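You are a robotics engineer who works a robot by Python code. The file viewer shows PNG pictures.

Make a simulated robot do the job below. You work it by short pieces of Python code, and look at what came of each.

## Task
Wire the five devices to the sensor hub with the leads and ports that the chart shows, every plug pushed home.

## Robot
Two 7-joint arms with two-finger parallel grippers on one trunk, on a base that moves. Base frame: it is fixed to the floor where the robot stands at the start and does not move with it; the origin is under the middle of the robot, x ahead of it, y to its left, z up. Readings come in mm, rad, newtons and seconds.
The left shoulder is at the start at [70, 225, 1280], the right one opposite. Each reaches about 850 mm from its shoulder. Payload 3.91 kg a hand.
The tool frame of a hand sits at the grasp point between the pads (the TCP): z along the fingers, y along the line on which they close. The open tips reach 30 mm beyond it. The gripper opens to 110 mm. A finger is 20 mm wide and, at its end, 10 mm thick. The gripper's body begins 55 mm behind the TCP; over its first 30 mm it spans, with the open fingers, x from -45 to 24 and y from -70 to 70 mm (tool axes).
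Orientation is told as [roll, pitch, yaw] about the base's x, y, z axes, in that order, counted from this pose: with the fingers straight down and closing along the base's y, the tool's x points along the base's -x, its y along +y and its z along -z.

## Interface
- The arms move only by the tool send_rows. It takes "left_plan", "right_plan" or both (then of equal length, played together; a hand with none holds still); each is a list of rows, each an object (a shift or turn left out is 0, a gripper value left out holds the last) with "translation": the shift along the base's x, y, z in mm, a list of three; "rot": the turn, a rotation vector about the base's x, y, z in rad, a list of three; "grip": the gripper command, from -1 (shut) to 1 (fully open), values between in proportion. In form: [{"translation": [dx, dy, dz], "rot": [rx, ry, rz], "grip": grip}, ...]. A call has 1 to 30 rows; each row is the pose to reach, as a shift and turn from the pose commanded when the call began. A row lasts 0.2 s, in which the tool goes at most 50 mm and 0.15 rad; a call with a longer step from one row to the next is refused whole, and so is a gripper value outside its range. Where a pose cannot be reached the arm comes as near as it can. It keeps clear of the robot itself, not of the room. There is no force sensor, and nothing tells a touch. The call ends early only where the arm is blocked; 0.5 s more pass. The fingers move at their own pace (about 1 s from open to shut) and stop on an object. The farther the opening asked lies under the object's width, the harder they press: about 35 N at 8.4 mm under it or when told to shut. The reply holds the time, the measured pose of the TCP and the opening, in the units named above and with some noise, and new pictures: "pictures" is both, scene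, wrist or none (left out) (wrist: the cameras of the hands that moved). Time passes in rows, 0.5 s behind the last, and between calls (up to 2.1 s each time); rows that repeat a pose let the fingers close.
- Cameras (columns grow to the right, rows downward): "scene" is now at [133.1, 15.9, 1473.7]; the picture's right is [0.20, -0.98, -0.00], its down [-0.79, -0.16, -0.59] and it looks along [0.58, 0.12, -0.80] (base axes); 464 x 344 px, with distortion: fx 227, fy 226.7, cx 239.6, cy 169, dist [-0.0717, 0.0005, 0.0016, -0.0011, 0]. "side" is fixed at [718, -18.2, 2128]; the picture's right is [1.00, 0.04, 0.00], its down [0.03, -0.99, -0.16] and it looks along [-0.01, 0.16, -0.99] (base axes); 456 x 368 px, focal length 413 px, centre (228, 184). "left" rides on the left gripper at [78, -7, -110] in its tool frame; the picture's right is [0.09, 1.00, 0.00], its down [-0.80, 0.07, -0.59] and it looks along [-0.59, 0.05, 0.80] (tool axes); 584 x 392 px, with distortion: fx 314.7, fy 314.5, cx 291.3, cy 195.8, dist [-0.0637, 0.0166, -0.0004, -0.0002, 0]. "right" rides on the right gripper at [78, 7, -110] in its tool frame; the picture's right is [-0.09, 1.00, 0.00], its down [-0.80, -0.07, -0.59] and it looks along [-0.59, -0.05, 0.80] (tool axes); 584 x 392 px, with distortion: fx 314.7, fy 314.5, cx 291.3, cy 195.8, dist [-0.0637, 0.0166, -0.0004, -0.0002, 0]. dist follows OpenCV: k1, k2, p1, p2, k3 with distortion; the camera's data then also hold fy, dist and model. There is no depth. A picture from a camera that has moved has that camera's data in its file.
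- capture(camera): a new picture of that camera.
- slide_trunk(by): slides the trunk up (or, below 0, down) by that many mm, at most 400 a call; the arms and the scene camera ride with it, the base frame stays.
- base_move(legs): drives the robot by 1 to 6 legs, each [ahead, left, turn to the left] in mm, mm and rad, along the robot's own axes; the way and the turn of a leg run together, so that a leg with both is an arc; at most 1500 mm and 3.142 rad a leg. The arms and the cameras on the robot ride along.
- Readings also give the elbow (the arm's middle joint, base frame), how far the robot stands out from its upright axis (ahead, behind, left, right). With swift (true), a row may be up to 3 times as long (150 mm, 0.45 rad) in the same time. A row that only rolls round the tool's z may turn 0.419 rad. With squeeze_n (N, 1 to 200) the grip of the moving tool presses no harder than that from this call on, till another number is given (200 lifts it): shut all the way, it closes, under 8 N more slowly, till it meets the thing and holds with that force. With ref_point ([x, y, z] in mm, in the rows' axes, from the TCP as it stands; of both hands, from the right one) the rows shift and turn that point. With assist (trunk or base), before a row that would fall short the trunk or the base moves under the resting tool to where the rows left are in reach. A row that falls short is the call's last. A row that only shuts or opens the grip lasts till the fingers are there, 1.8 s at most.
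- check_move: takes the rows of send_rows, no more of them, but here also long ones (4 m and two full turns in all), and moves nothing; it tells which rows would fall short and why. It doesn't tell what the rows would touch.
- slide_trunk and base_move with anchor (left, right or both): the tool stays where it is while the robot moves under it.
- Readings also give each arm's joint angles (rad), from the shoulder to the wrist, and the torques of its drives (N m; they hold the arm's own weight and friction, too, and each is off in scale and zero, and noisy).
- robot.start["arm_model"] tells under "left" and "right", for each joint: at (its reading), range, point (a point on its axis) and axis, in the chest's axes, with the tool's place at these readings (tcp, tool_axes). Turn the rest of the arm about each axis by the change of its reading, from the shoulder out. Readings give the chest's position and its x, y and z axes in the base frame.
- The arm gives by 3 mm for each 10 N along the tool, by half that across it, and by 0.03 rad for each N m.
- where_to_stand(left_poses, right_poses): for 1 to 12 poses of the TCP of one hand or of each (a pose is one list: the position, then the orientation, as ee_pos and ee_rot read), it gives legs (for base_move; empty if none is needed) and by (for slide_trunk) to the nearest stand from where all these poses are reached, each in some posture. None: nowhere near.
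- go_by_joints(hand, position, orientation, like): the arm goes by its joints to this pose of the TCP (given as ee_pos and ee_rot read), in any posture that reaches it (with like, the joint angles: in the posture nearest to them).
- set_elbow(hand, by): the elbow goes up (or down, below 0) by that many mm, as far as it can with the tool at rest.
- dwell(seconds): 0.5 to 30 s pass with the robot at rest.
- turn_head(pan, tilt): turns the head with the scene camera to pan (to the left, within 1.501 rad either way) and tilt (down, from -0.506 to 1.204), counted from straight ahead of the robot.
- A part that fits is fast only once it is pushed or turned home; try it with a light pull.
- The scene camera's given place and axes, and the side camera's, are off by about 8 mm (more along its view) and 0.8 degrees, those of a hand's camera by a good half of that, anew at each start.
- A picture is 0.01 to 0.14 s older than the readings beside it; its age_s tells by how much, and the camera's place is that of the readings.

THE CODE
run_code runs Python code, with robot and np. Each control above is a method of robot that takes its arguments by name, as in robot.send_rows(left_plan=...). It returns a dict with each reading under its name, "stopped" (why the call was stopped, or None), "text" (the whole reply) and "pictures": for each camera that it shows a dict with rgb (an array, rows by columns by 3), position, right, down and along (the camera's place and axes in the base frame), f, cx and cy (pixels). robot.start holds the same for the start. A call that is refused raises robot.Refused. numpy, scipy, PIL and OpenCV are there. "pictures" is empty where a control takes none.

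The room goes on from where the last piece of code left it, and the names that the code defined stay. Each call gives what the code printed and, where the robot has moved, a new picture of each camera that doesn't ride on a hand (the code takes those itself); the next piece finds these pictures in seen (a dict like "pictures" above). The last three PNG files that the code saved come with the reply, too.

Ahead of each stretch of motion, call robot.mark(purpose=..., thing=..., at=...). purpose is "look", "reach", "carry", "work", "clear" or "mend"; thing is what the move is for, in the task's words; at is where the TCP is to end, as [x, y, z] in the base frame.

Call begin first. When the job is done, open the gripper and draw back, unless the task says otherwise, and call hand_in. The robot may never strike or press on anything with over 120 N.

Request:
begin()

```text
The code runs in /workdir/runs/start0.
clock: 0.0
left_ee_pos: [427.9, 398.9, 1148.4]
left_ee_rot: [0.0, 0.001, -0.001]
left_gripper_width: 110.3
left_joint angles: [-0.318, 2.154, 0.372, 1.847, -1.4, 0.525, 2.094]
left_joint torques: [8.97, 10.21, 4.56, -4.44, 0.02, 0.05, 0.09]
left_elbow: [139.1, 471.4, 1437.8]
right_ee_pos: [410.0, -402.9, 1121.6]
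right_ee_rot: [0.001, 0.002, 0.0]
right_gripper_width: 110.2
right_joint angles: [-0.173, 2.314, 0.035, 1.974, -1.07, 0.588, 2.21]
right_joint torques: [9.78, 8.58, 6.27, -4.82, -0.06, 0.02, 0.03]
right_elbow: [123.0, -443.4, 1478.6]
trunk travel left (down, up): [-775.0, 165.0]
robot x, y, heading: [0.0, -0.8, -0.001]
stands out: [479.0, 265.0, 551.0, 522.0]
chest position: [4.6, -0.3, 1279.6]
chest axes: [[1.0, 0.0, -0.0031], [0.0, 1.0, -0.0001], [0.0031, 0.0001, 1.0]]
head pan, tilt: [0.199, 0.93]
at 0 s; pictures: scene, side
```

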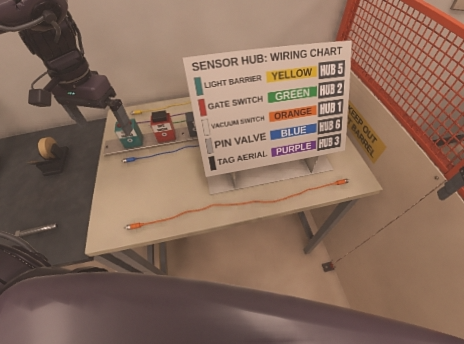

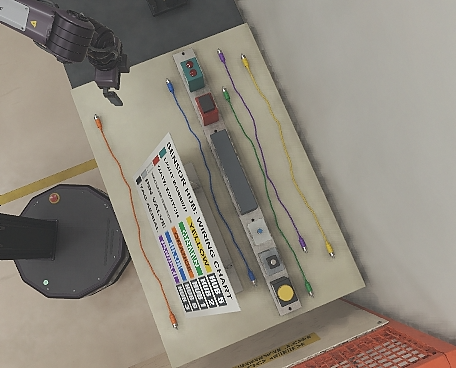

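```python
import cv2, json
from PIL import Image
print(robot.start.keys())
print(robot.start['text'])
print(json.dumps(robot.start['arm_model'],default=lambda o:o.tolist()))
for k,p in robot.start['pictures'].items():
    print(k,{a:b for a,b in p.items() if a!='rgb'})
def save(p,name,s=3,box=None):
    im=p['rgb'] if isinstance(p,dict) else p
    if box: im=im[box[1]:box[3],box[0]:box[2]]
    im=cv2.resize(im,None,fx=s,fy=s,interpolation=cv2.INTER_CUBIC)
    Image.fromarray(im).save(name)
save(robot.start['pictures']['scene'],'scene.png',3)
save(robot.start['pictures']['side'],'side.png',3)
```

```text
dict_keys(['stopped', 'text', 'clock', 'left_ee_pos', 'left_ee_rot', 'left_gripper_width', 'left_joint angles', 'left_joint torques', 'left_elbow', 'right_ee_pos', 'right_ee_rot', 'right_gripper_width', 'right_joint angles', 'right_joint torques', 'right_elbow', 'trunk travel left (down, up)', 'robot x, y, heading', 'stands out', 'chest position', 'chest axes', 'head pan, tilt', 'pictures', 'arm_model'])
clock: 0.0
left_ee_pos: [427.9, 398.9, 1148.4]
left_ee_rot: [0.0, 0.001, -0.001]
left_gripper_width: 110.3
left_joint angles: [-0.318, 2.154, 0.372, 1.847, -1.4, 0.525, 2.094]
left_joint torques: [8.97, 10.21, 4.56, -4.44, 0.02, 0.05, 0.09]
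left_elbow: [139.1, 471.4, 1437.8]
right_ee_pos: [410.0, -402.9, 1121.6]
right_ee_rot: [0.001, 0.002, 0.0]
right_gripper_width: 110.2
right_joint angles: [-0.173, 2.314, 0.035, 1.974, -1.07, 0.588, 2.21]
right_joint torques: [9.78, 8.58, 6.27, -4.82, -0.06, 0.02, 0.03]
right_elbow: [123.0, -443.4, 1478.6]
trunk travel left (down, up): [-775.0, 165.0]
robot x, y, heading: [0.0, -0.8, -0.001]
stands out: [479.0, 265.0, 551.0, 522.0]
chest position: [4.6, -0.3, 1279.6]
chest axes: [[1.0, 0.0, -0.0031], [0.0, 1.0, -0.0001], [0.0031, 0.0001, 1.0]]
head pan, tilt: [0.199, 0.93]
{"left": {"at": [-0.31817, 2.15356, 0.37193, 1.84586, -1.39975, 0.52517, 2.09492], "range": [[-1.15192, 2.96706], [-0.40143, 2.56563], [-2.56563, 2.56563], [0.03491, 2.51327], [-1.46608, 1.46608], [-2.00713, 2.00713], [-3.00197, 3.00197]], "point": [[66.0, 154.9, 0.4], [66.0, 224.9, 0.4], [81.3, 300.0, 47.5], [136.7, 471.4, 157.4], [400.9, 366.9, 126.9], [420.1, 399.4, 62.1], [420.4, 399.4, 7.1]], "axis": [[0.0, -1.0, -0.0001], [0.9508, 0.0, -0.3099], [-0.1705, -0.8349, -0.5233], [0.1045, 0.5127, -0.8522], [-0.4303, -0.7492, -0.5035], [-0.8658, 0.5004, -0.0048], [-0.0054, 0.0002, 1.0]], "slides": [false, false, false, false, false, false, false], "tcp": [421.1, 399.4, -127.9], "tool_axes": [[-1.0, 0.0, -0.0054], [0.0, 1.0, -0.0002], [0.0054, -0.0002, -1.0]]}, "right": {"at": [-0.17366, 2.315, 0.03403, 1.97327, -1.07006, 0.58887, 2.20906], "range": [[-1.15192, 2.96706], [-0.40143, 2.56563], [-2.56563, 2.56563], [0.03491, 2.51327], [-1.46608, 1.46608], [-2.00713, 2.00713], [-3.00197, 3.00197]], "point": [[66.0, -155.1, 0.4], [66.0, -225.1, 0.4], [76.3, -291.3, 60.5], [120.2, -445.3, 197.8], [376.7, -370.5, 96.4], [401.8, -403.9, 34.2], [402.1, -403.9, -20.8]], "axis": [[0.0, -1.0, -0.0001], [-0.9855, 0.0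, 0.1696], [0.1149, -0.7356, 0.6676], [0.0911, 0.677, 0.7303], [0.4931, -0.6678, 0.5575], [0.8027, 0.5964, 0.0043], [0.005, 0.0005, -1.0]], "slides": [false, false, false, false, false, false, false], "tcp": [402.8, -403.8, -155.8], "tool_axes": [[-1.0, -0.0007, -0.005], [-0.0007, 1.0, 0.0005], [0.005, 0.0005, -1.0]]}}
scene {'position': array([ 133.1,   15.9, 1473.7]), 'right': array([ 1.971e-01, -9.804e-01, -5.000e-04]), 'down': array([-0.7883, -0.1582, -0.5946]), 'along': array([ 0.5829,  0.1177, -0.804 ]), 'f': 227.0, 'cx': 239.6, 'cy': 169.0, 'fy': 226.7, 'dist': array([-0.0717,  0.0005,  0.0016, -0.0011,  0.    ]), 'model': 'radial', 'age_s': 0.107}
right {'position': array([ 331.9, -396. , 1231. ]), 'right': array([ 8.740e-02,  9.962e-01, -9.000e-04]), 'down': array([ 0.8029, -0.07  ,  0.5921]), 'along': array([ 0.5898, -0.0524, -0.8059]), 'f': 314.7, 'cx': 291.3, 'cy': 195.8, 'fy': 314.5, 'dist': array([-0.0637,  0.0166, -0.0004, -0.0002,  0.    ]), 'model': 'radial', 'age_s': 0.113}
left {'position': array([ 349.7,  393.3, 1260.3]), 'right': array([-0.0879,  0.9961,  0.    ]), 'down': array([0.8022, 0.0708, 0.5928]), 'along': array([ 0.5905,  0.0521, -0.8053]), 'f': 314.7, 'cx': 291.3, 'cy': 195.8, 'fy': 314.5, 'dist': array([-0.0637,  0.0166, -0.0004, -0.0002,  0.    ]), 'model': 'radial', 'age_s': 0.103}
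side {'position': array([ 718. ,  -18.2, 2128. ]), 'right': array([0.9994, 0.035 , 0.    ]), 'down': array([ 0.0345, -0.9864, -0.1607]), 'along': array([-0.0056,  0.1606, -0.987 ]), 'f': 413.0, 'cx': 228.0, 'cy': 184.0, 'age_s': 0.089}
at 0 s; pictures: scene.png, side.png
```

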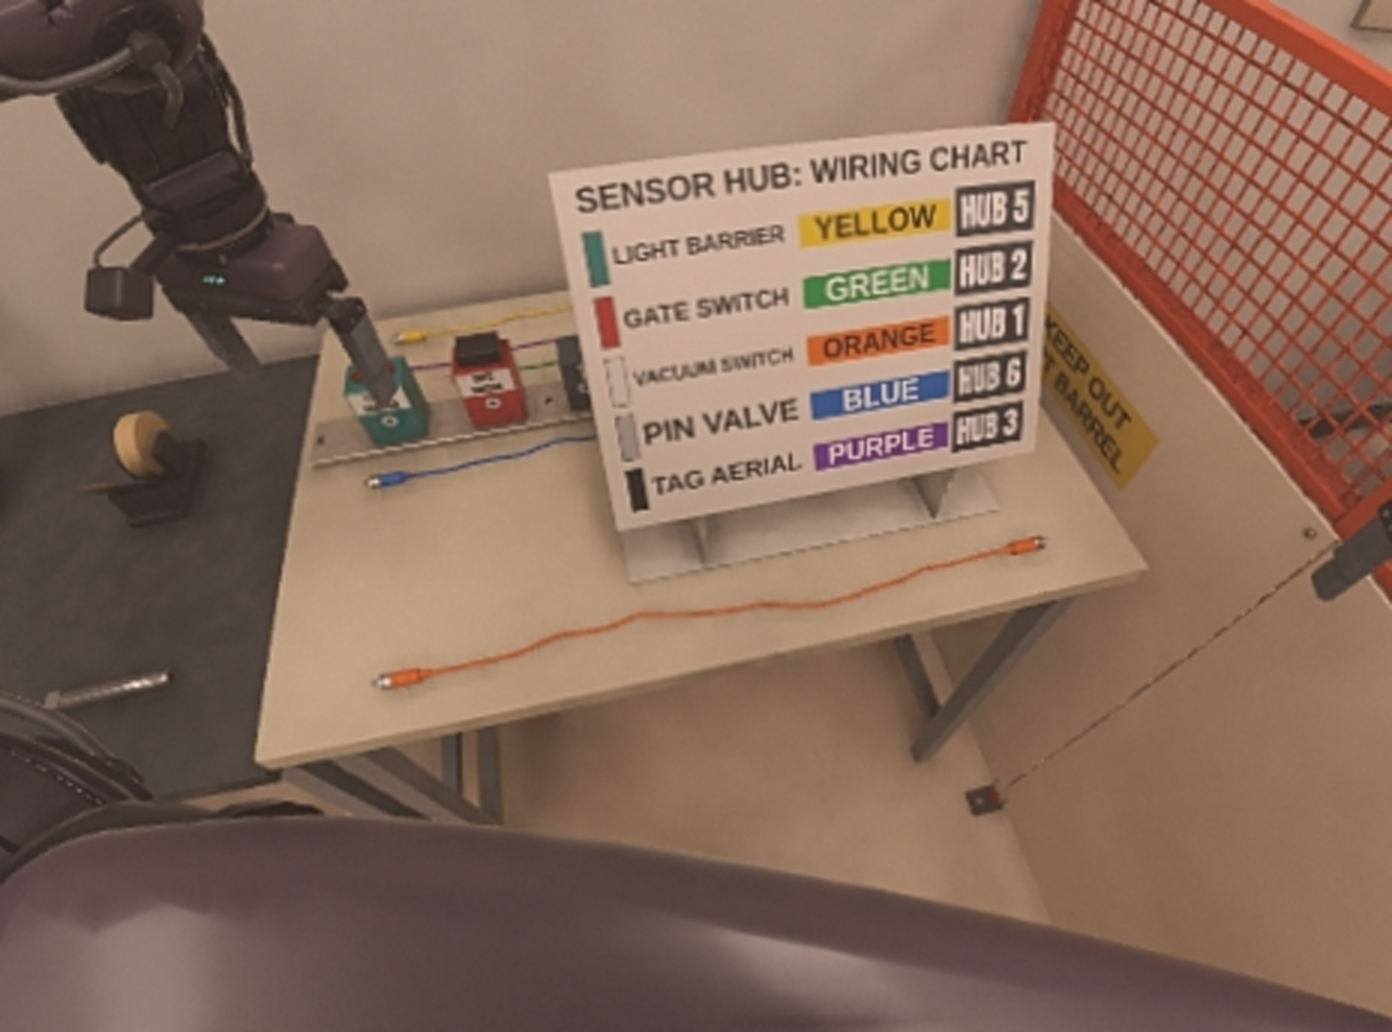

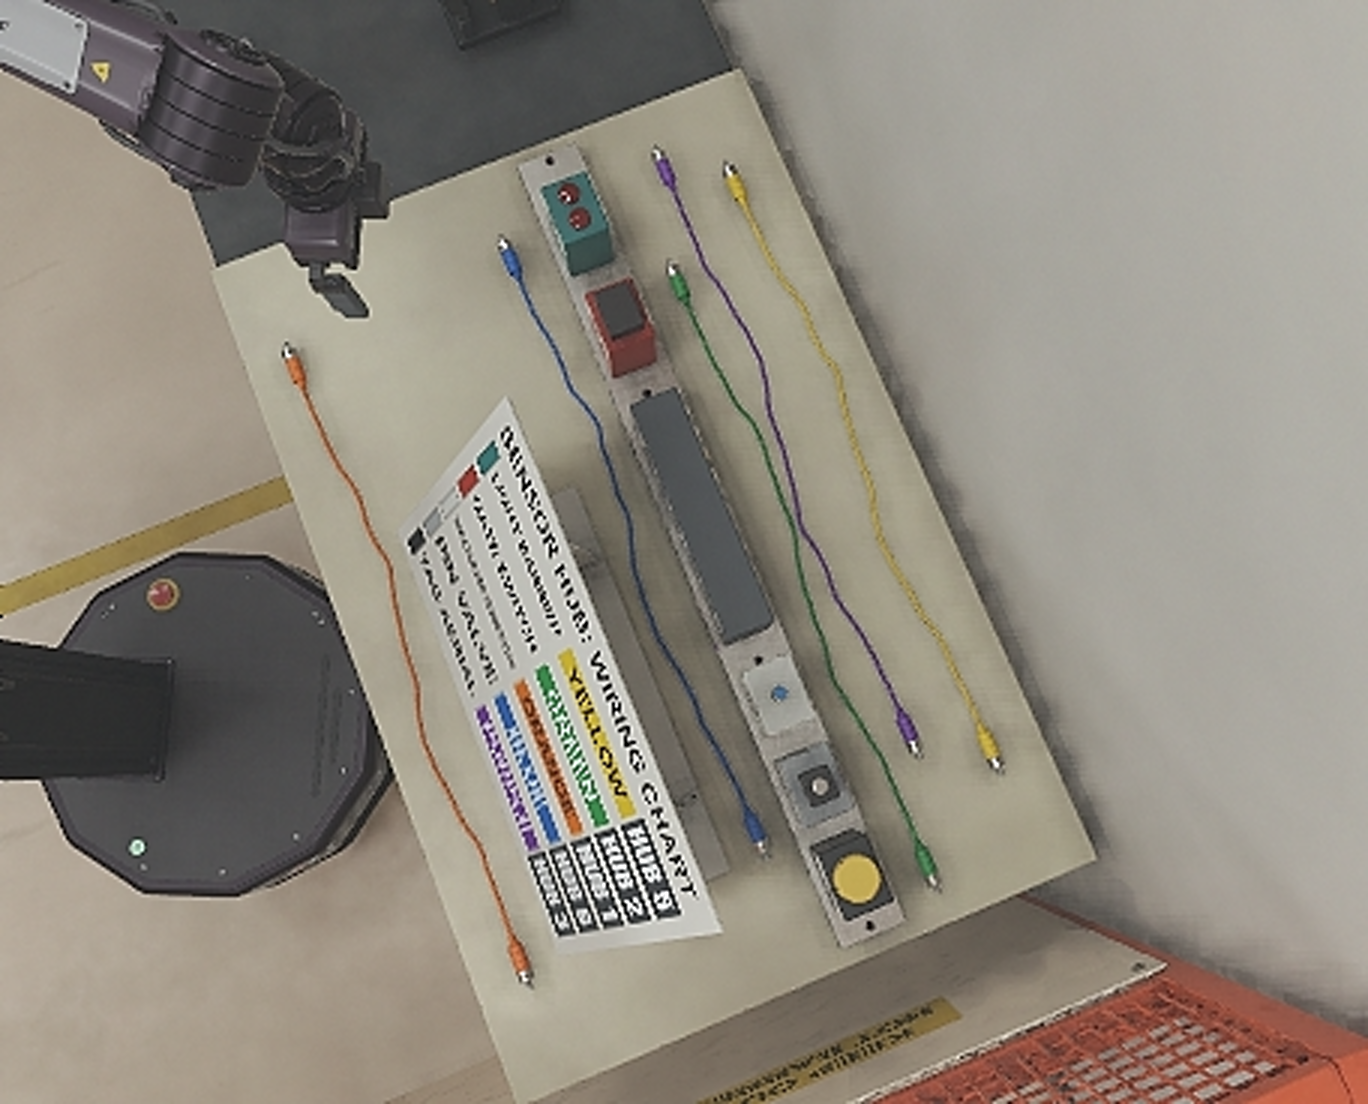

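```python
save(robot.start['pictures']['left'],'left.png',2)
save(robot.start['pictures']['right'],'right.png',2)
save(robot.start['pictures']['scene'],'scene_z.png',8,(95,90,215,180))
```

```text
at 0 s; pictures: left.png, right.png, scene_z.png
```

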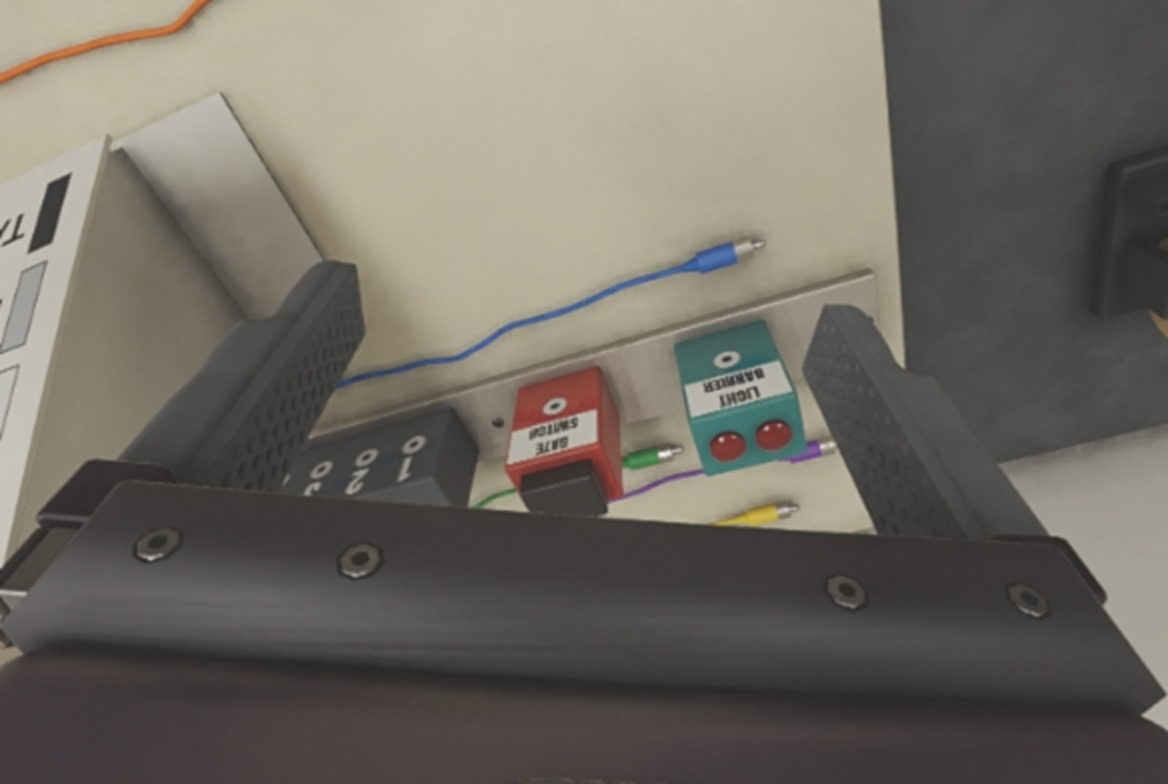

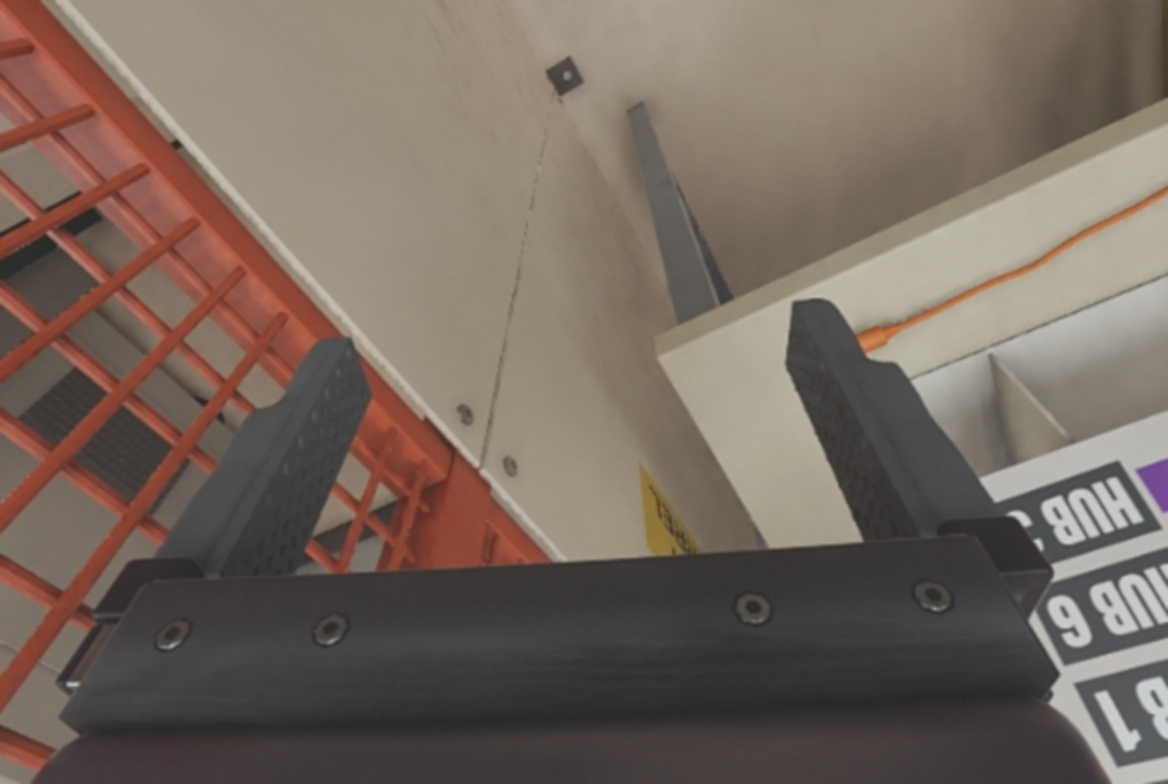

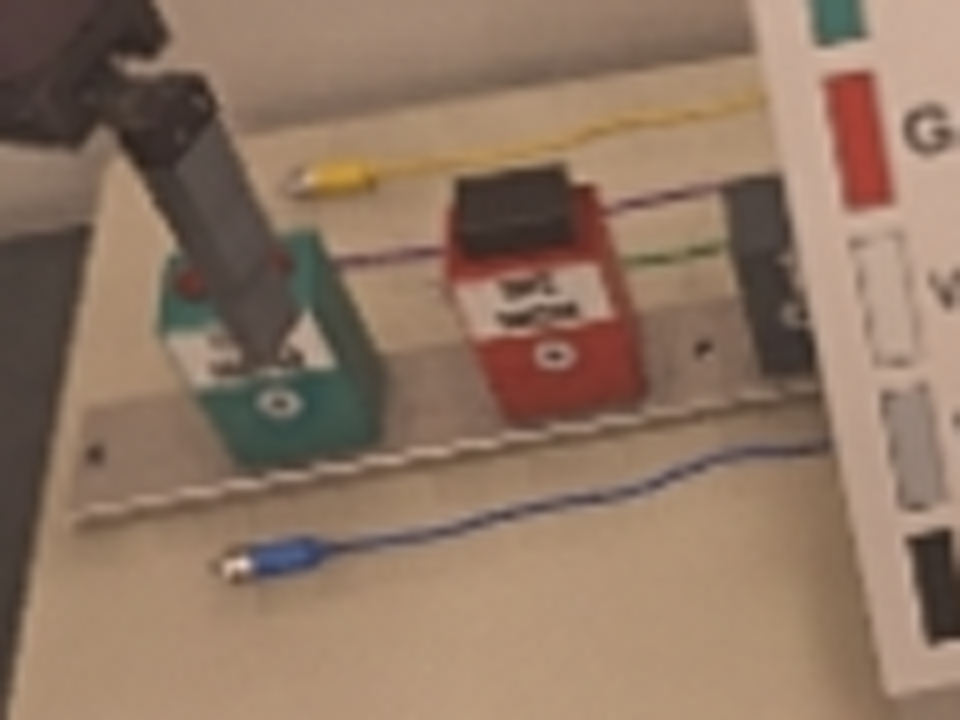

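```python
from scipy.spatial.transform import Rotation as Rot
np.set_printoptions(precision=2,suppress=True,linewidth=160)
def KD(p):
    K=np.array([[p['f'],0,p['cx']],[0,p.get('fy',p['f']),p['cy']],[0,0,1.]])
    D=np.array(p.get('dist',np.zeros(5)),float)
    return K,D
def Rc(p): 
    M=np.array([p['right'],p['down'],p['along']],float).T
    U,_,Vt=np.linalg.svd(M); return U@Vt
def ray(p,u,v):
    K,D=KD(p)
    x=cv2.undistortPointsIter(np.array([[[u,v]]],float),K,D,None,None,(3,50,1e-9))[0,0]
    d=Rc(p)@np.array([x[0],x[1],1]); return np.array(p['position'],float),d/np.linalg.norm(d)
def proj(p,X):
    K,D=KD(p); X=np.atleast_2d(np.array(X,float))
    Y=(X-p['position'])@Rc(p)
    return cv2.projectPoints(Y,np.zeros(3),np.zeros(3),K,D)[0][:,0]
def tri(obs):
    A=np.zeros((3,3));b=np.zeros(3);rs=[]
    for p,u,v in obs:
        o,d=ray(p,u,v);M=np.eye(3)-np.outer(d,d);A+=M;b+=M@o;rs.append((o,M))
    X=np.linalg.solve(A,b);return X,[round(float(np.linalg.norm(M@(X-o))),1) for o,M in rs]
def onz(p,u,v,z):
    o,d=ray(p,u,v);return o+d*(z-o[2])/d[2]
P0=robot.start['pictures']
def S(c,u,v,s=None):
    s=s or (3 if c in('scene','side') else 2)
    return (P0[c],(u+.5)/s-.5,(v+.5)/s-.5)
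pts={'tableFL':[S('scene',257,762),S('side',216,268)],
'tableFR':[S('scene',1146,568),S('right',657,353)],
'orL':[S('scene',372,684),S('side',287,343)],
'orR':[S('scene',1048,541),S('side',530,988)],
'blueL':[S('scene',363,484),S('side',502,236),S('left',765,243)],
'yelL':[S('scene',392,339),S('side',727,161),S('left',800,509)],
'chTL':[S('scene',549,174),S('side',508,396)],
'chTR':[S('scene',1054,123),S('side',723,934)],
'chBL':[S('scene',617,530),S('side',399,531),S('left',107,135)],
'chBR':[S('scene',1033,452),S('side',556,952)],
'footFL':[S('scene',629,583),S('left',220,94)],
'railFL':[S('scene',312,466),S('side',519,164),S('left',873,271)],
'sockLB':[S('scene',389,421),S('left',727,358)],
'sockGS':[S('scene',492,403),S('left',555,406)],
'hubTL':[S('scene',556,340),S('side',680,389)],
'eyeL':[S('side',568,194),S('left',773,434)],
'eyeR':[S('side',579,218),S('left',727,445)],
}
for k,o in pts.items(): print(k,*tri(o))
```

```text
tableFL [207.49 465.81 871.92] [11.5, 11.5]
tableFR [ 584.4  -364.28  856.47] [6.8, 6.8]
orL [294.88 380.39 893.48] [8.9, 8.9]
orR [ 578.07 -242.47  895.16] [0.3, 0.3]
blueL [507.38 517.   880.15] [14.2, 3.9, 10.5]
yelL [745.71 609.62 881.06] [16.6, 5.5, 11.7]
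chTL [ 578.24  236.37 1232.94] [5.2, 5.2]
chTR [ 748.73 -140.69 1233.41] [0.2, 0.2]
chBL [443.11 179.16 973.35] [10.9, 3.6, 8.2]
chBR [ 609.84 -194.75  988.86] [0.3, 0.3]
footFL [450.14 180.07 865.49] [10.7, 10.7]
railFL [521.04 596.4  878.92] [16.1, 6.5, 10.4]
sockLB [591.62 513.14 893.29] [9.9, 9.9]
sockGS [638.9  396.31 899.22] [8.2, 8.2]
hubTL [702.03 327.84 964.27] [4.6, 4.6]
eyeL [582.65 527.94 971.13] [1.0, 1.0]
eyeR [594.74 503.02 970.05] [0.4, 0.4]
at 0 s; pictures: none, as the robot has not moved
```

```python
def avg(cam,n=6):
    ps=[robot.capture(camera=cam) for _ in range(n)]
    ps=[q['pictures'][cam] for q in ps]
    p=dict(ps[-1]); p['rgb']=np.mean([q['rgb'].astype(float) for q in ps],0).round().astype(np.uint8)
    for k in('position','right','down','along'): p[k]=np.mean([q[k] for q in ps],0)
    return p
A0={c:avg(c) for c in ('scene','side','left','right')}
for c in A0: print(c,A0[c]['position'],A0[c]['along'])
save(A0['side'],'side_a.png',7,(140,30,290,190))
save(A0['side'],'side_b.png',7,(160,170,380,340))
save(A0['left'],'left_a.png',5,(130,100,460,280))
```

```text
scene [ 133.1   15.9 1473.7] [ 0.58  0.12 -0.8 ]
side [ 718.   -18.2 2128. ] [-0.01  0.16 -0.99]
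left [ 349.7  393.3 1260.3] [ 0.59  0.05 -0.81]
right [ 331.9 -396.  1231. ] [ 0.59 -0.05 -0.81]
at 0 s; pictures: side_a.png, side_b.png, left_a.png
```

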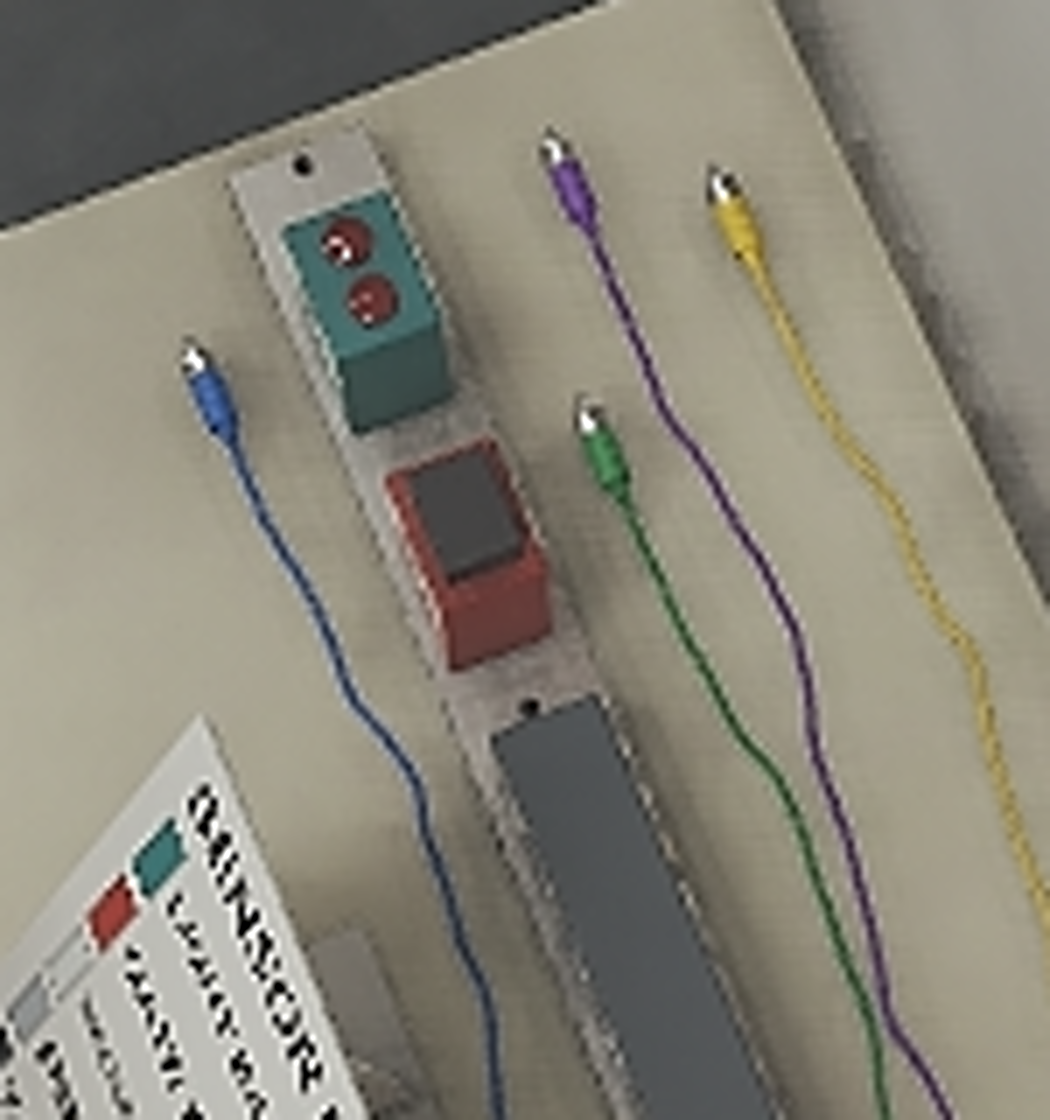

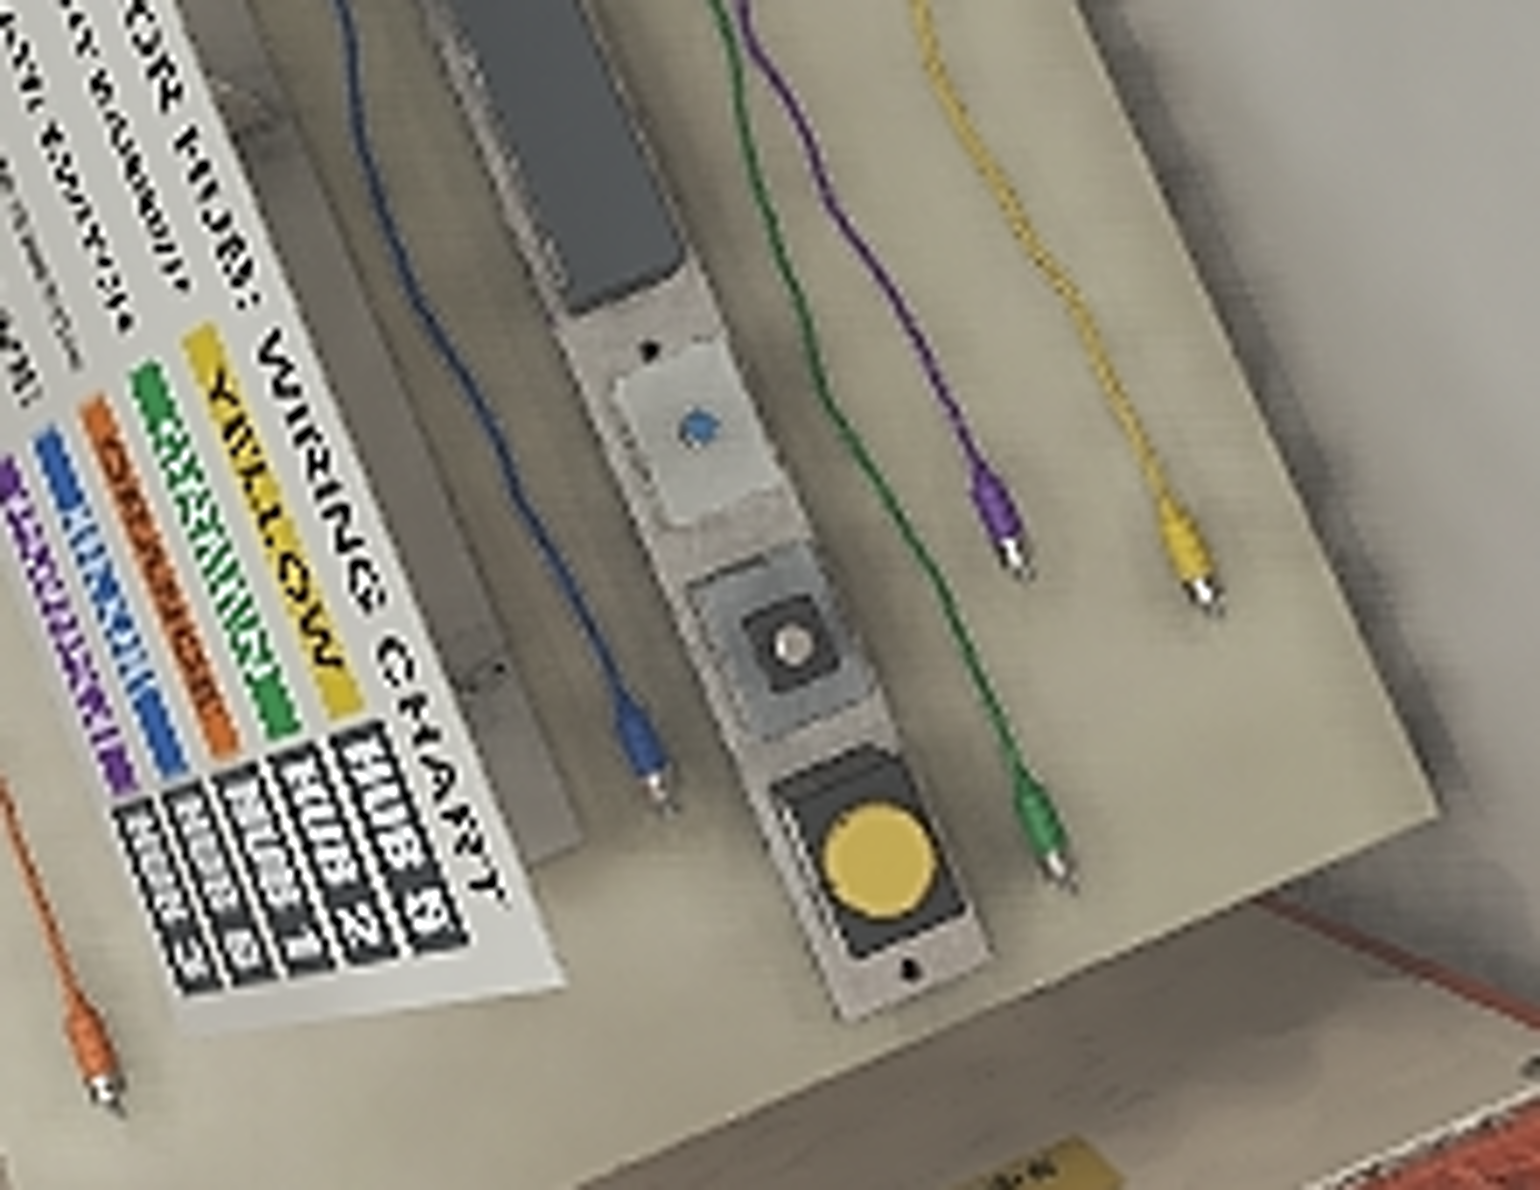

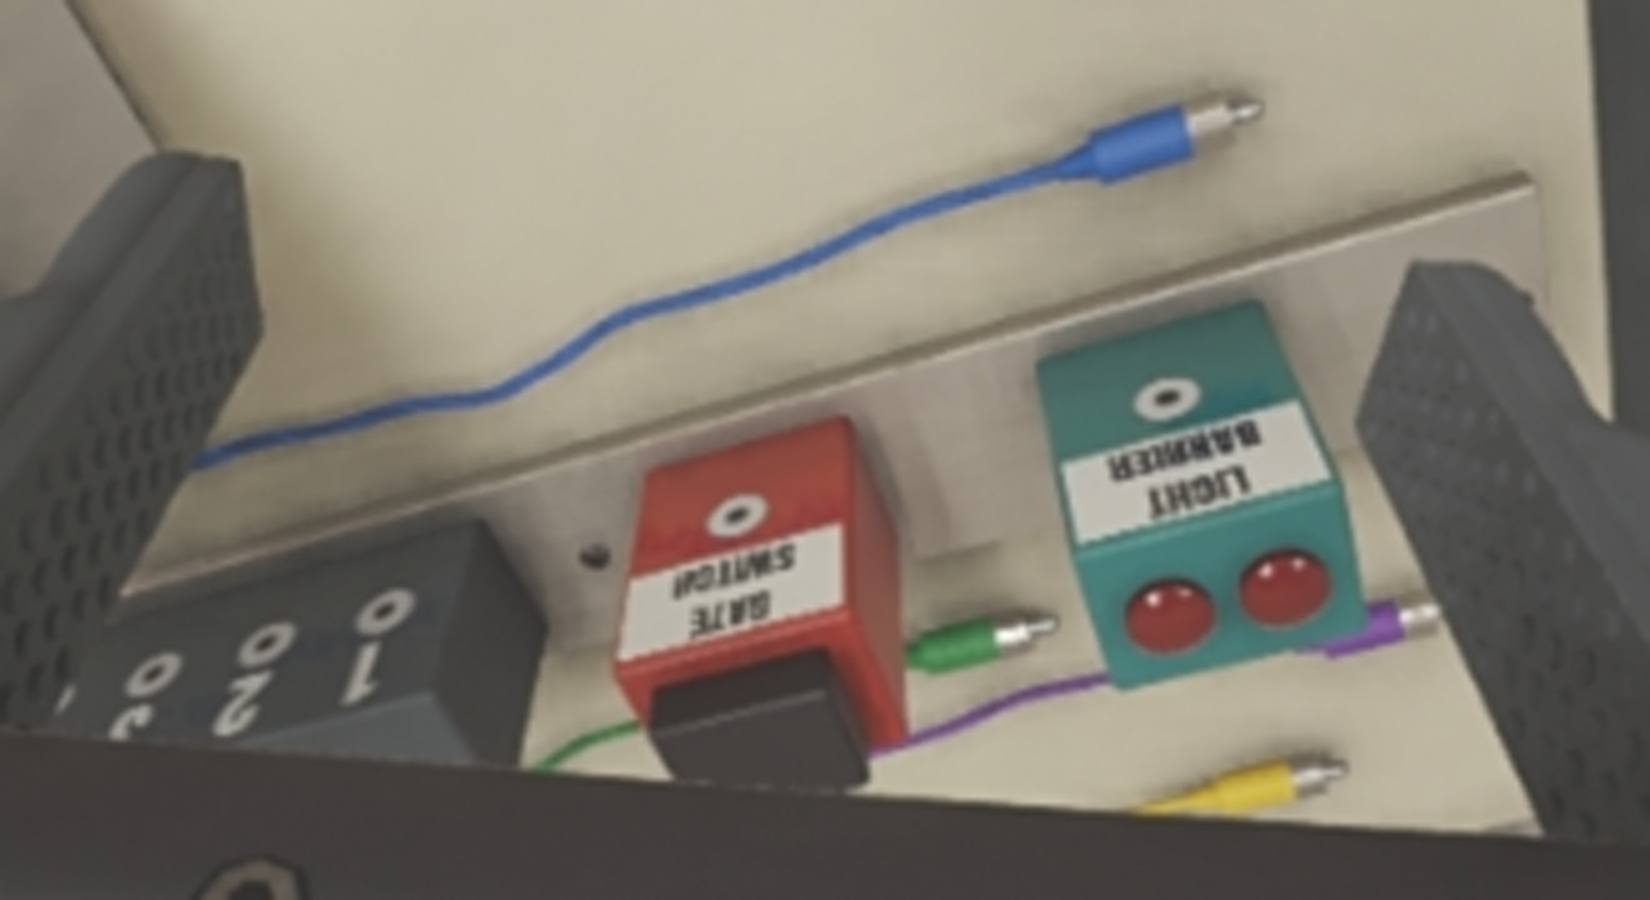

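```python
from scipy.optimize import least_squares
def Z(p,box,s): return lambda u,v:(p,box[0]+(u+.5)/s-.5,box[1]+(v+.5)/s-.5)
for c in A0: A0[c]['cam']=c; P0[c]['cam']=c
sa=Z(A0['side'],(140,30),7); sb=Z(A0['side'],(160,170),7); la=Z(A0['left'],(130,100),5); sz=Z(P0['scene'],(95,90),8)
OBS={'tableFL':[S('scene',257,762),S('side',216,268)],
'tableFR':[S('scene',1146,568),S('right',657,353)],
'tableBL':[S('side',740,68)],'tableBR':[sb(1440,815)],
'orL':[S('scene',372,684),S('side',287,343)],
'orR':[S('scene',1049,541),sb(121,1114)],
'blueL':[sz(212,570),sa(186,340),la(1265,108)],
'yelL':[sz(280,190),sa(713,166),la(1350,768)],
'greL':[sa(582,396),la(1058,624)],
'chTL':[S('scene',549,174),sa(202,715)],
'chTR':[S('scene',1054,123),sb(566,987)],
'chBL':[S('scene',617,530),S('side',399,531),S('left',107,135)],
'chBR':[S('scene',1033,452),sb(186,1036)],
'footFL':[S('scene',629,583),S('left',220,94)],
'railFL':[sz(74,518),sa(228,180),la(1534,182)],
'screw1':[sz(96,453),sa(303,164)],
'screw2':[sz(703,348),sa(530,707),la(595,555)],
'sLB':[sz(279,402),la(1166,398)],
'sGS':[sz(555,354),la(737,515)],
'hubTFL':[sa(491,736),la(432,692)],
'LBTFL':[sa(284,230),la(1338,484),sz(160,330)],
'LBTFR':[sa(339,352),la(1080,550)],
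'GSTFL':[sa(388,476),la(848,612),sz(443,262)],
'GSTFR':[sa(441,600),la(617,666)],
'eyeL':[sa(346,241),la(1284,586)],
'eyeR':[sa(372,299),la(1170,614)],
}
CAM={c:np.zeros(6) for c in A0}
def corr(p,e=None):
    e=CAM[p['cam']] if e is None else e
    R=Rc(p); q=dict(p); q['position']=p['position']+R@e[:3]
    R2=R@Rot.from_rotvec(e[3:]).as_matrix(); q['right'],q['down'],q['along']=R2.T; return q
names=list(OBS); cams=list(CAM)
X0=[tri(OBS[n])[0] if len(OBS[n])>1 else onz(*OBS[n][0],870) for n in names]
def res(x):
    r=[];E={c:x[6*i:6*i+6] for i,c in enumerate(cams)};zt=x[24];X=dict(zip(names,x[25:].reshape(-1,3)))
    for c in cams:
        k=1 if c in('scene','side') else .55
        r+=list(E[c][:3]/(k*np.array([5,5,8])))+list(E[c][3:]/(k*0.009))
    for n in names:
        for p,u,v in OBS[n]: r+=list((proj(corr(p,E[p['cam']]),X[n])[0]-[u,v])/0.5)
    for n in('tableFL','tableFR','tableBL','tableBR'): r.append((X[n][2]-zt)/1)
    for n in('orL','orR','blueL','yelL','greL'): r.append((X[n][2]-zt-7)/1.5)
    r.append((X['chTL'][2]-X['chTR'][2]));r.append((X['chBL'][2]-X['chBR'][2]))
    return np.array(r)
sol=least_squares(res,np.r_[np.zeros(24),870,np.ravel(X0)],loss='soft_l1',x_scale='jac')
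x=sol.x
for i,c in enumerate(cams): CAM[c]=x[6*i:6*i+6]; print(c,CAM[c][:3],np.degrees(CAM[c][3:]))
print('zt',x[24],'rms',np.sqrt(np.mean(sol.fun**2)))
XP=dict(zip(names,x[25:].reshape(-1,3)))
d=XP['tableFL']-XP['tableFR'];TH=np.arctan2(-d[0],d[1]);print(np.degrees(TH))
RT=Rot.from_euler('z',TH).as_matrix()
for n in names: print(n,XP[n],XP[n]@RT)
```

```text
scene [ -0.33   2.59 -17.43] [-0.92 -0.31  0.  ]
side [ 1.3   0.15 -3.18] [-0.29 -0.01 -0.08]
left [-1.12  0.95  3.02] [ 0.1  -0.81 -0.42]
right [ 1.14 -0.9  -0.47] [ 0.07  0.09 -0.  ]
zt 865.0809250657628 rms 0.7258053465761839
24.126084811614568
tableFL [195.6  469.98 864.61] [370.61 348.98 864.61]
tableFR [ 569.13 -364.03  864.97] [ 370.61 -564.86  864.97]
tableBL [752.94 723.81 865.08] [983.02 352.82 865.08]
tableBR [1133.04 -112.67  865.08] [ 988.02 -565.95  865.08]
orL [282.89 389.14 871.86] [417.24 239.52 871.86]
orR [ 578.03 -254.69  872.11] [ 423.43 -468.71  872.11]
blueL [503.37 517.99 872.54] [671.12 266.99 872.54]
yelL [740.76 610.82 872.6 ] [925.72 254.68 872.6 ]
greL [684.26 496.24 872.56] [827.32 173.21 872.56]
chTL [ 575.64  237.69 1229.03] [ 622.51  -18.37 1229.03]
chTR [ 750.12 -145.58 1228.81] [ 625.09 -439.47 1228.81]
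chBL [439.8  176.63 969.28] [473.58 -18.56 969.28]
chBR [ 612.74 -205.74  969.31] [ 475.11 -438.23  969.31]
footFL [441.91 178.51 867.05] [476.28 -17.71 867.05]
railFL [515.96 594.61 874.77] [713.93 331.77 874.77]
screw1 [550.88 601.05 879.41] [748.43 323.38 879.41]
screw2 [665.92 346.49 878.14] [749.38  44.03 878.14]
sLB [566.66 498.22 917.16] [720.8  223.08 917.16]
sGS [616.91 389.9  915.54] [722.4  103.69 915.54]
hubTFL [653.97 312.04 955.13] [724.39  17.48 955.13]
LBTFL [556.03 528.24 965.28] [723.38 254.82 965.28]
LBTFR [581.98 472.84 964.18] [724.41 193.65 964.18]
GSTFL [605.16 419.29 966.61] [723.68 135.31 966.61]
GSTFR [630.1  362.95 965.15] [723.41  73.69 965.15]
eyeL [583.25 521.65 970.38] [745.53 237.68 970.38]
eyeR [595.5  496.78 969.23] [746.54 209.98 969.23]
at 0 s; pictures: none, as the robot has not moved
```

```python
ZT=865.
def C(o): return (corr(o[0]),o[1],o[2])
def T(X): return np.asarray(X)@RT      # base -> table (u,v,z)
def B(U): return np.asarray(U)@RT.T    # table -> base
def tz(o,z): return T(onz(*C(o),z))
def tt(*o): X,r=tri([C(a) for a in o]); return T(X),r
print('fence foot',tt(S('scene',985,800),S('right',565,76)),tz(S('scene',985,800),0),tz(S('right',565,76),0))
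print('fence screw a',tt(S('scene',1310,533),S('right',510,465)))
print('fence screw b',tt(S('scene',1310,533),S('right',464,414)))
print('panel seam top',tt(S('scene',1338,545),S('right',481,468)))
print('panel corner',tt(S('scene',1053,215),S('side',1166,965)))
print('leg foot',tt(S('scene',918,758),S('right',636,104)),tz(S('scene',918,758),0))
print('sign corner',tt(S('scene',1122,489),S('right',641,465)))
print('foot back L',tz(sa(360,925),868),'R',tz(sb(584,842),868))
print('foot FR',tz(S('scene',999,511),868),'gusset',tz(S('scene',703,565),868),tz(S('scene',937,518),868))
print('rail R',tz(sb(843,1020),875),tz(sb(993,955),875))
print('hub TR',tz(sb(573,316),955),tz(sb(683,268),955),'TL',tz(sa(491,736),955),tz(sa(597,694),955))
print('white',[tz(sb(*a),965) for a in[(620,380),(718,342),(680,525),(775,485)]])
print('grey',[tz(sb(*a),965) for a in[(712,595),(820,555),(770,735),(872,695)]])
print('black',[tz(sb(*a),965) for a in[(797,812),(905,775),(860,958),(965,915)]])
for n,o in [('H1',la(385,611)),('H2',la(266,644)),('H3',la(153,674)),('GS',la(737,515)),('LB',la(1166,398))]:
    o_,d=ray(*C(o));o_=T(o_);d=T(d);print(n,o_+d*(723.5-o_[0])/d[0])
for n,a,b in [('blueL',sa(186,340),sa(226,432)),('purL',sa(548,130),sa(586,222)),('yelL',sa(713,166),sa(750,258)),('greL',sa(582,396),sa(618,490)),
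 ('blueR',sb(672,812),sb(628,712)),('purR',sb(1028,582),sb(984,480)),('yelR',sb(1217,618),sb(1172,512)),('greR',sb(1073,892),sb(1025,788)),('orR',sb(121,1114),sb(80,1010))]:
    print(n,tz(a,872.5),tz(b,872.5))
print('blue plug',[tz(la(*a),872.5) for a in[(1265,108),(1228,116),(1188,128),(1095,158),(1060,170),(1180,104),(1192,154)]])
print('base',[onz(*C(S('side',*a)),300) for a in[(170,660),(165,780),(390,740),(200,553),(200,893),(45,720)]])
save(A0['side'],'side_c.png',7,(0,0,150,120))
save(A0['scene'],'scene_c.png',7,(0,0,150,150))
```

```text
fence foot (array([ 292.2 , -614.29,   60.21]), [0.4, 0.4]) [ 300.08 -638.71    0.  ] [ 299.54 -620.39    0.  ]
fence screw a (array([ 313.49, -634.1 ,  994.77]), [0.5, 0.5])
fence screw b (array([ 313.48, -666.29,  956.81]), [14.5, 14.5])
panel seam top (array([ 291.62, -633.88, 1013.1 ]), [3.6, 3.6])
panel corner (array([ 961.93, -702.57,  925.72]), [46.7, 46.7])
leg foot (array([ 408.63, -530.46,    5.65]), [5.8, 5.8]) [ 415.69 -532.98    0.  ]
sign corner (array([ 496.74, -635.1 ,  822.94]), [0.4, 0.4])
foot back L [642.84 -17.93 868.  ] R [ 645.19 -438.95  868.  ]
foot FR [ 474.69 -435.71  868.  ] gusset [479.78 -96.8  868.  ] [ 481.38 -362.67  868.  ]
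rail R [ 718.16 -546.04  875.  ] [ 786.96 -545.48  875.  ]
hub TR [ 720.57 -235.79  955.  ] [ 769.63 -234.51  955.  ] TL [723.57  16.74 955.  ] [771.64  16.95 955.  ]
white [array([ 727.7 , -267.35,  965.  ]), array([ 770.15, -268.06,  965.  ]), array([ 727.83, -329.67,  965.  ]), array([ 769.15, -329.32,  965.  ])]
grey [array([ 729.01, -359.86,  965.  ]), array([ 774.98, -361.52,  965.  ]), array([ 729.15, -418.68,  965.  ]), array([ 772.58, -419.56,  965.  ])]
black [array([ 727.45, -449.95,  965.  ]), array([ 772.43, -452.84,  965.  ]), array([ 728.51, -510.26,  965.  ]), array([ 772.98, -510.72,  965.  ])]
H1 [723.5   -6.77 914.47]
H2 [723.5  -46.96 914.98]
H3 [723.5  -87.11 914.81]
GS [723.5  103.18 913.89]
LB [723.5  223.17 913.35]
blueL [668.2  266.75 872.5 ] [669.46 218.39 872.5 ]
purL [860.59 299.95 872.5 ] [860.   251.19 872.5 ]
yelL [924.91 254.67 872.5 ] [923.55 206.42 872.5 ]
greL [826.68 173.39 872.5 ] [825.07 125.48 872.5 ]
blueR [ 684.53 -441.05  872.5 ] [ 683.13 -395.64  872.5 ]
purR [ 863.3  -409.57  872.5 ] [ 863.18 -362.65  872.5 ]
yelR [ 932.26 -453.92  872.5 ] [ 932.82 -405.61  872.5 ]
greR [ 828.89 -535.04  872.5 ] [ 827.35 -488.16  872.5 ]
orR [ 423.9  -468.14  872.5 ] [ 422.91 -422.55  872.5 ]
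blue plug [array([671.48, 267.18, 872.5 ]), array([670.64, 257.61, 872.5 ]), array([670.65, 247.03, 872.5 ]), array([671.24, 221.95, 872.5 ]), array([671.66, 212.32, 872.5 ]), array([663.41, 246.39, 872.5 ]), array([678.26, 246.56, 872.5 ])]
base [array([-45.09,  82.26, 300.  ]), array([-34.74, -91.76, 300.  ]), array([288.01, -22.46, 300.  ]), array([-16.39, 243.3 , 300.  ]), array([  31.63, -248.9 ,  300.  ]), array([-219.23,  -11.92,  300.  ])]
at 0 s; pictures: side_c.png, scene_c.png
```

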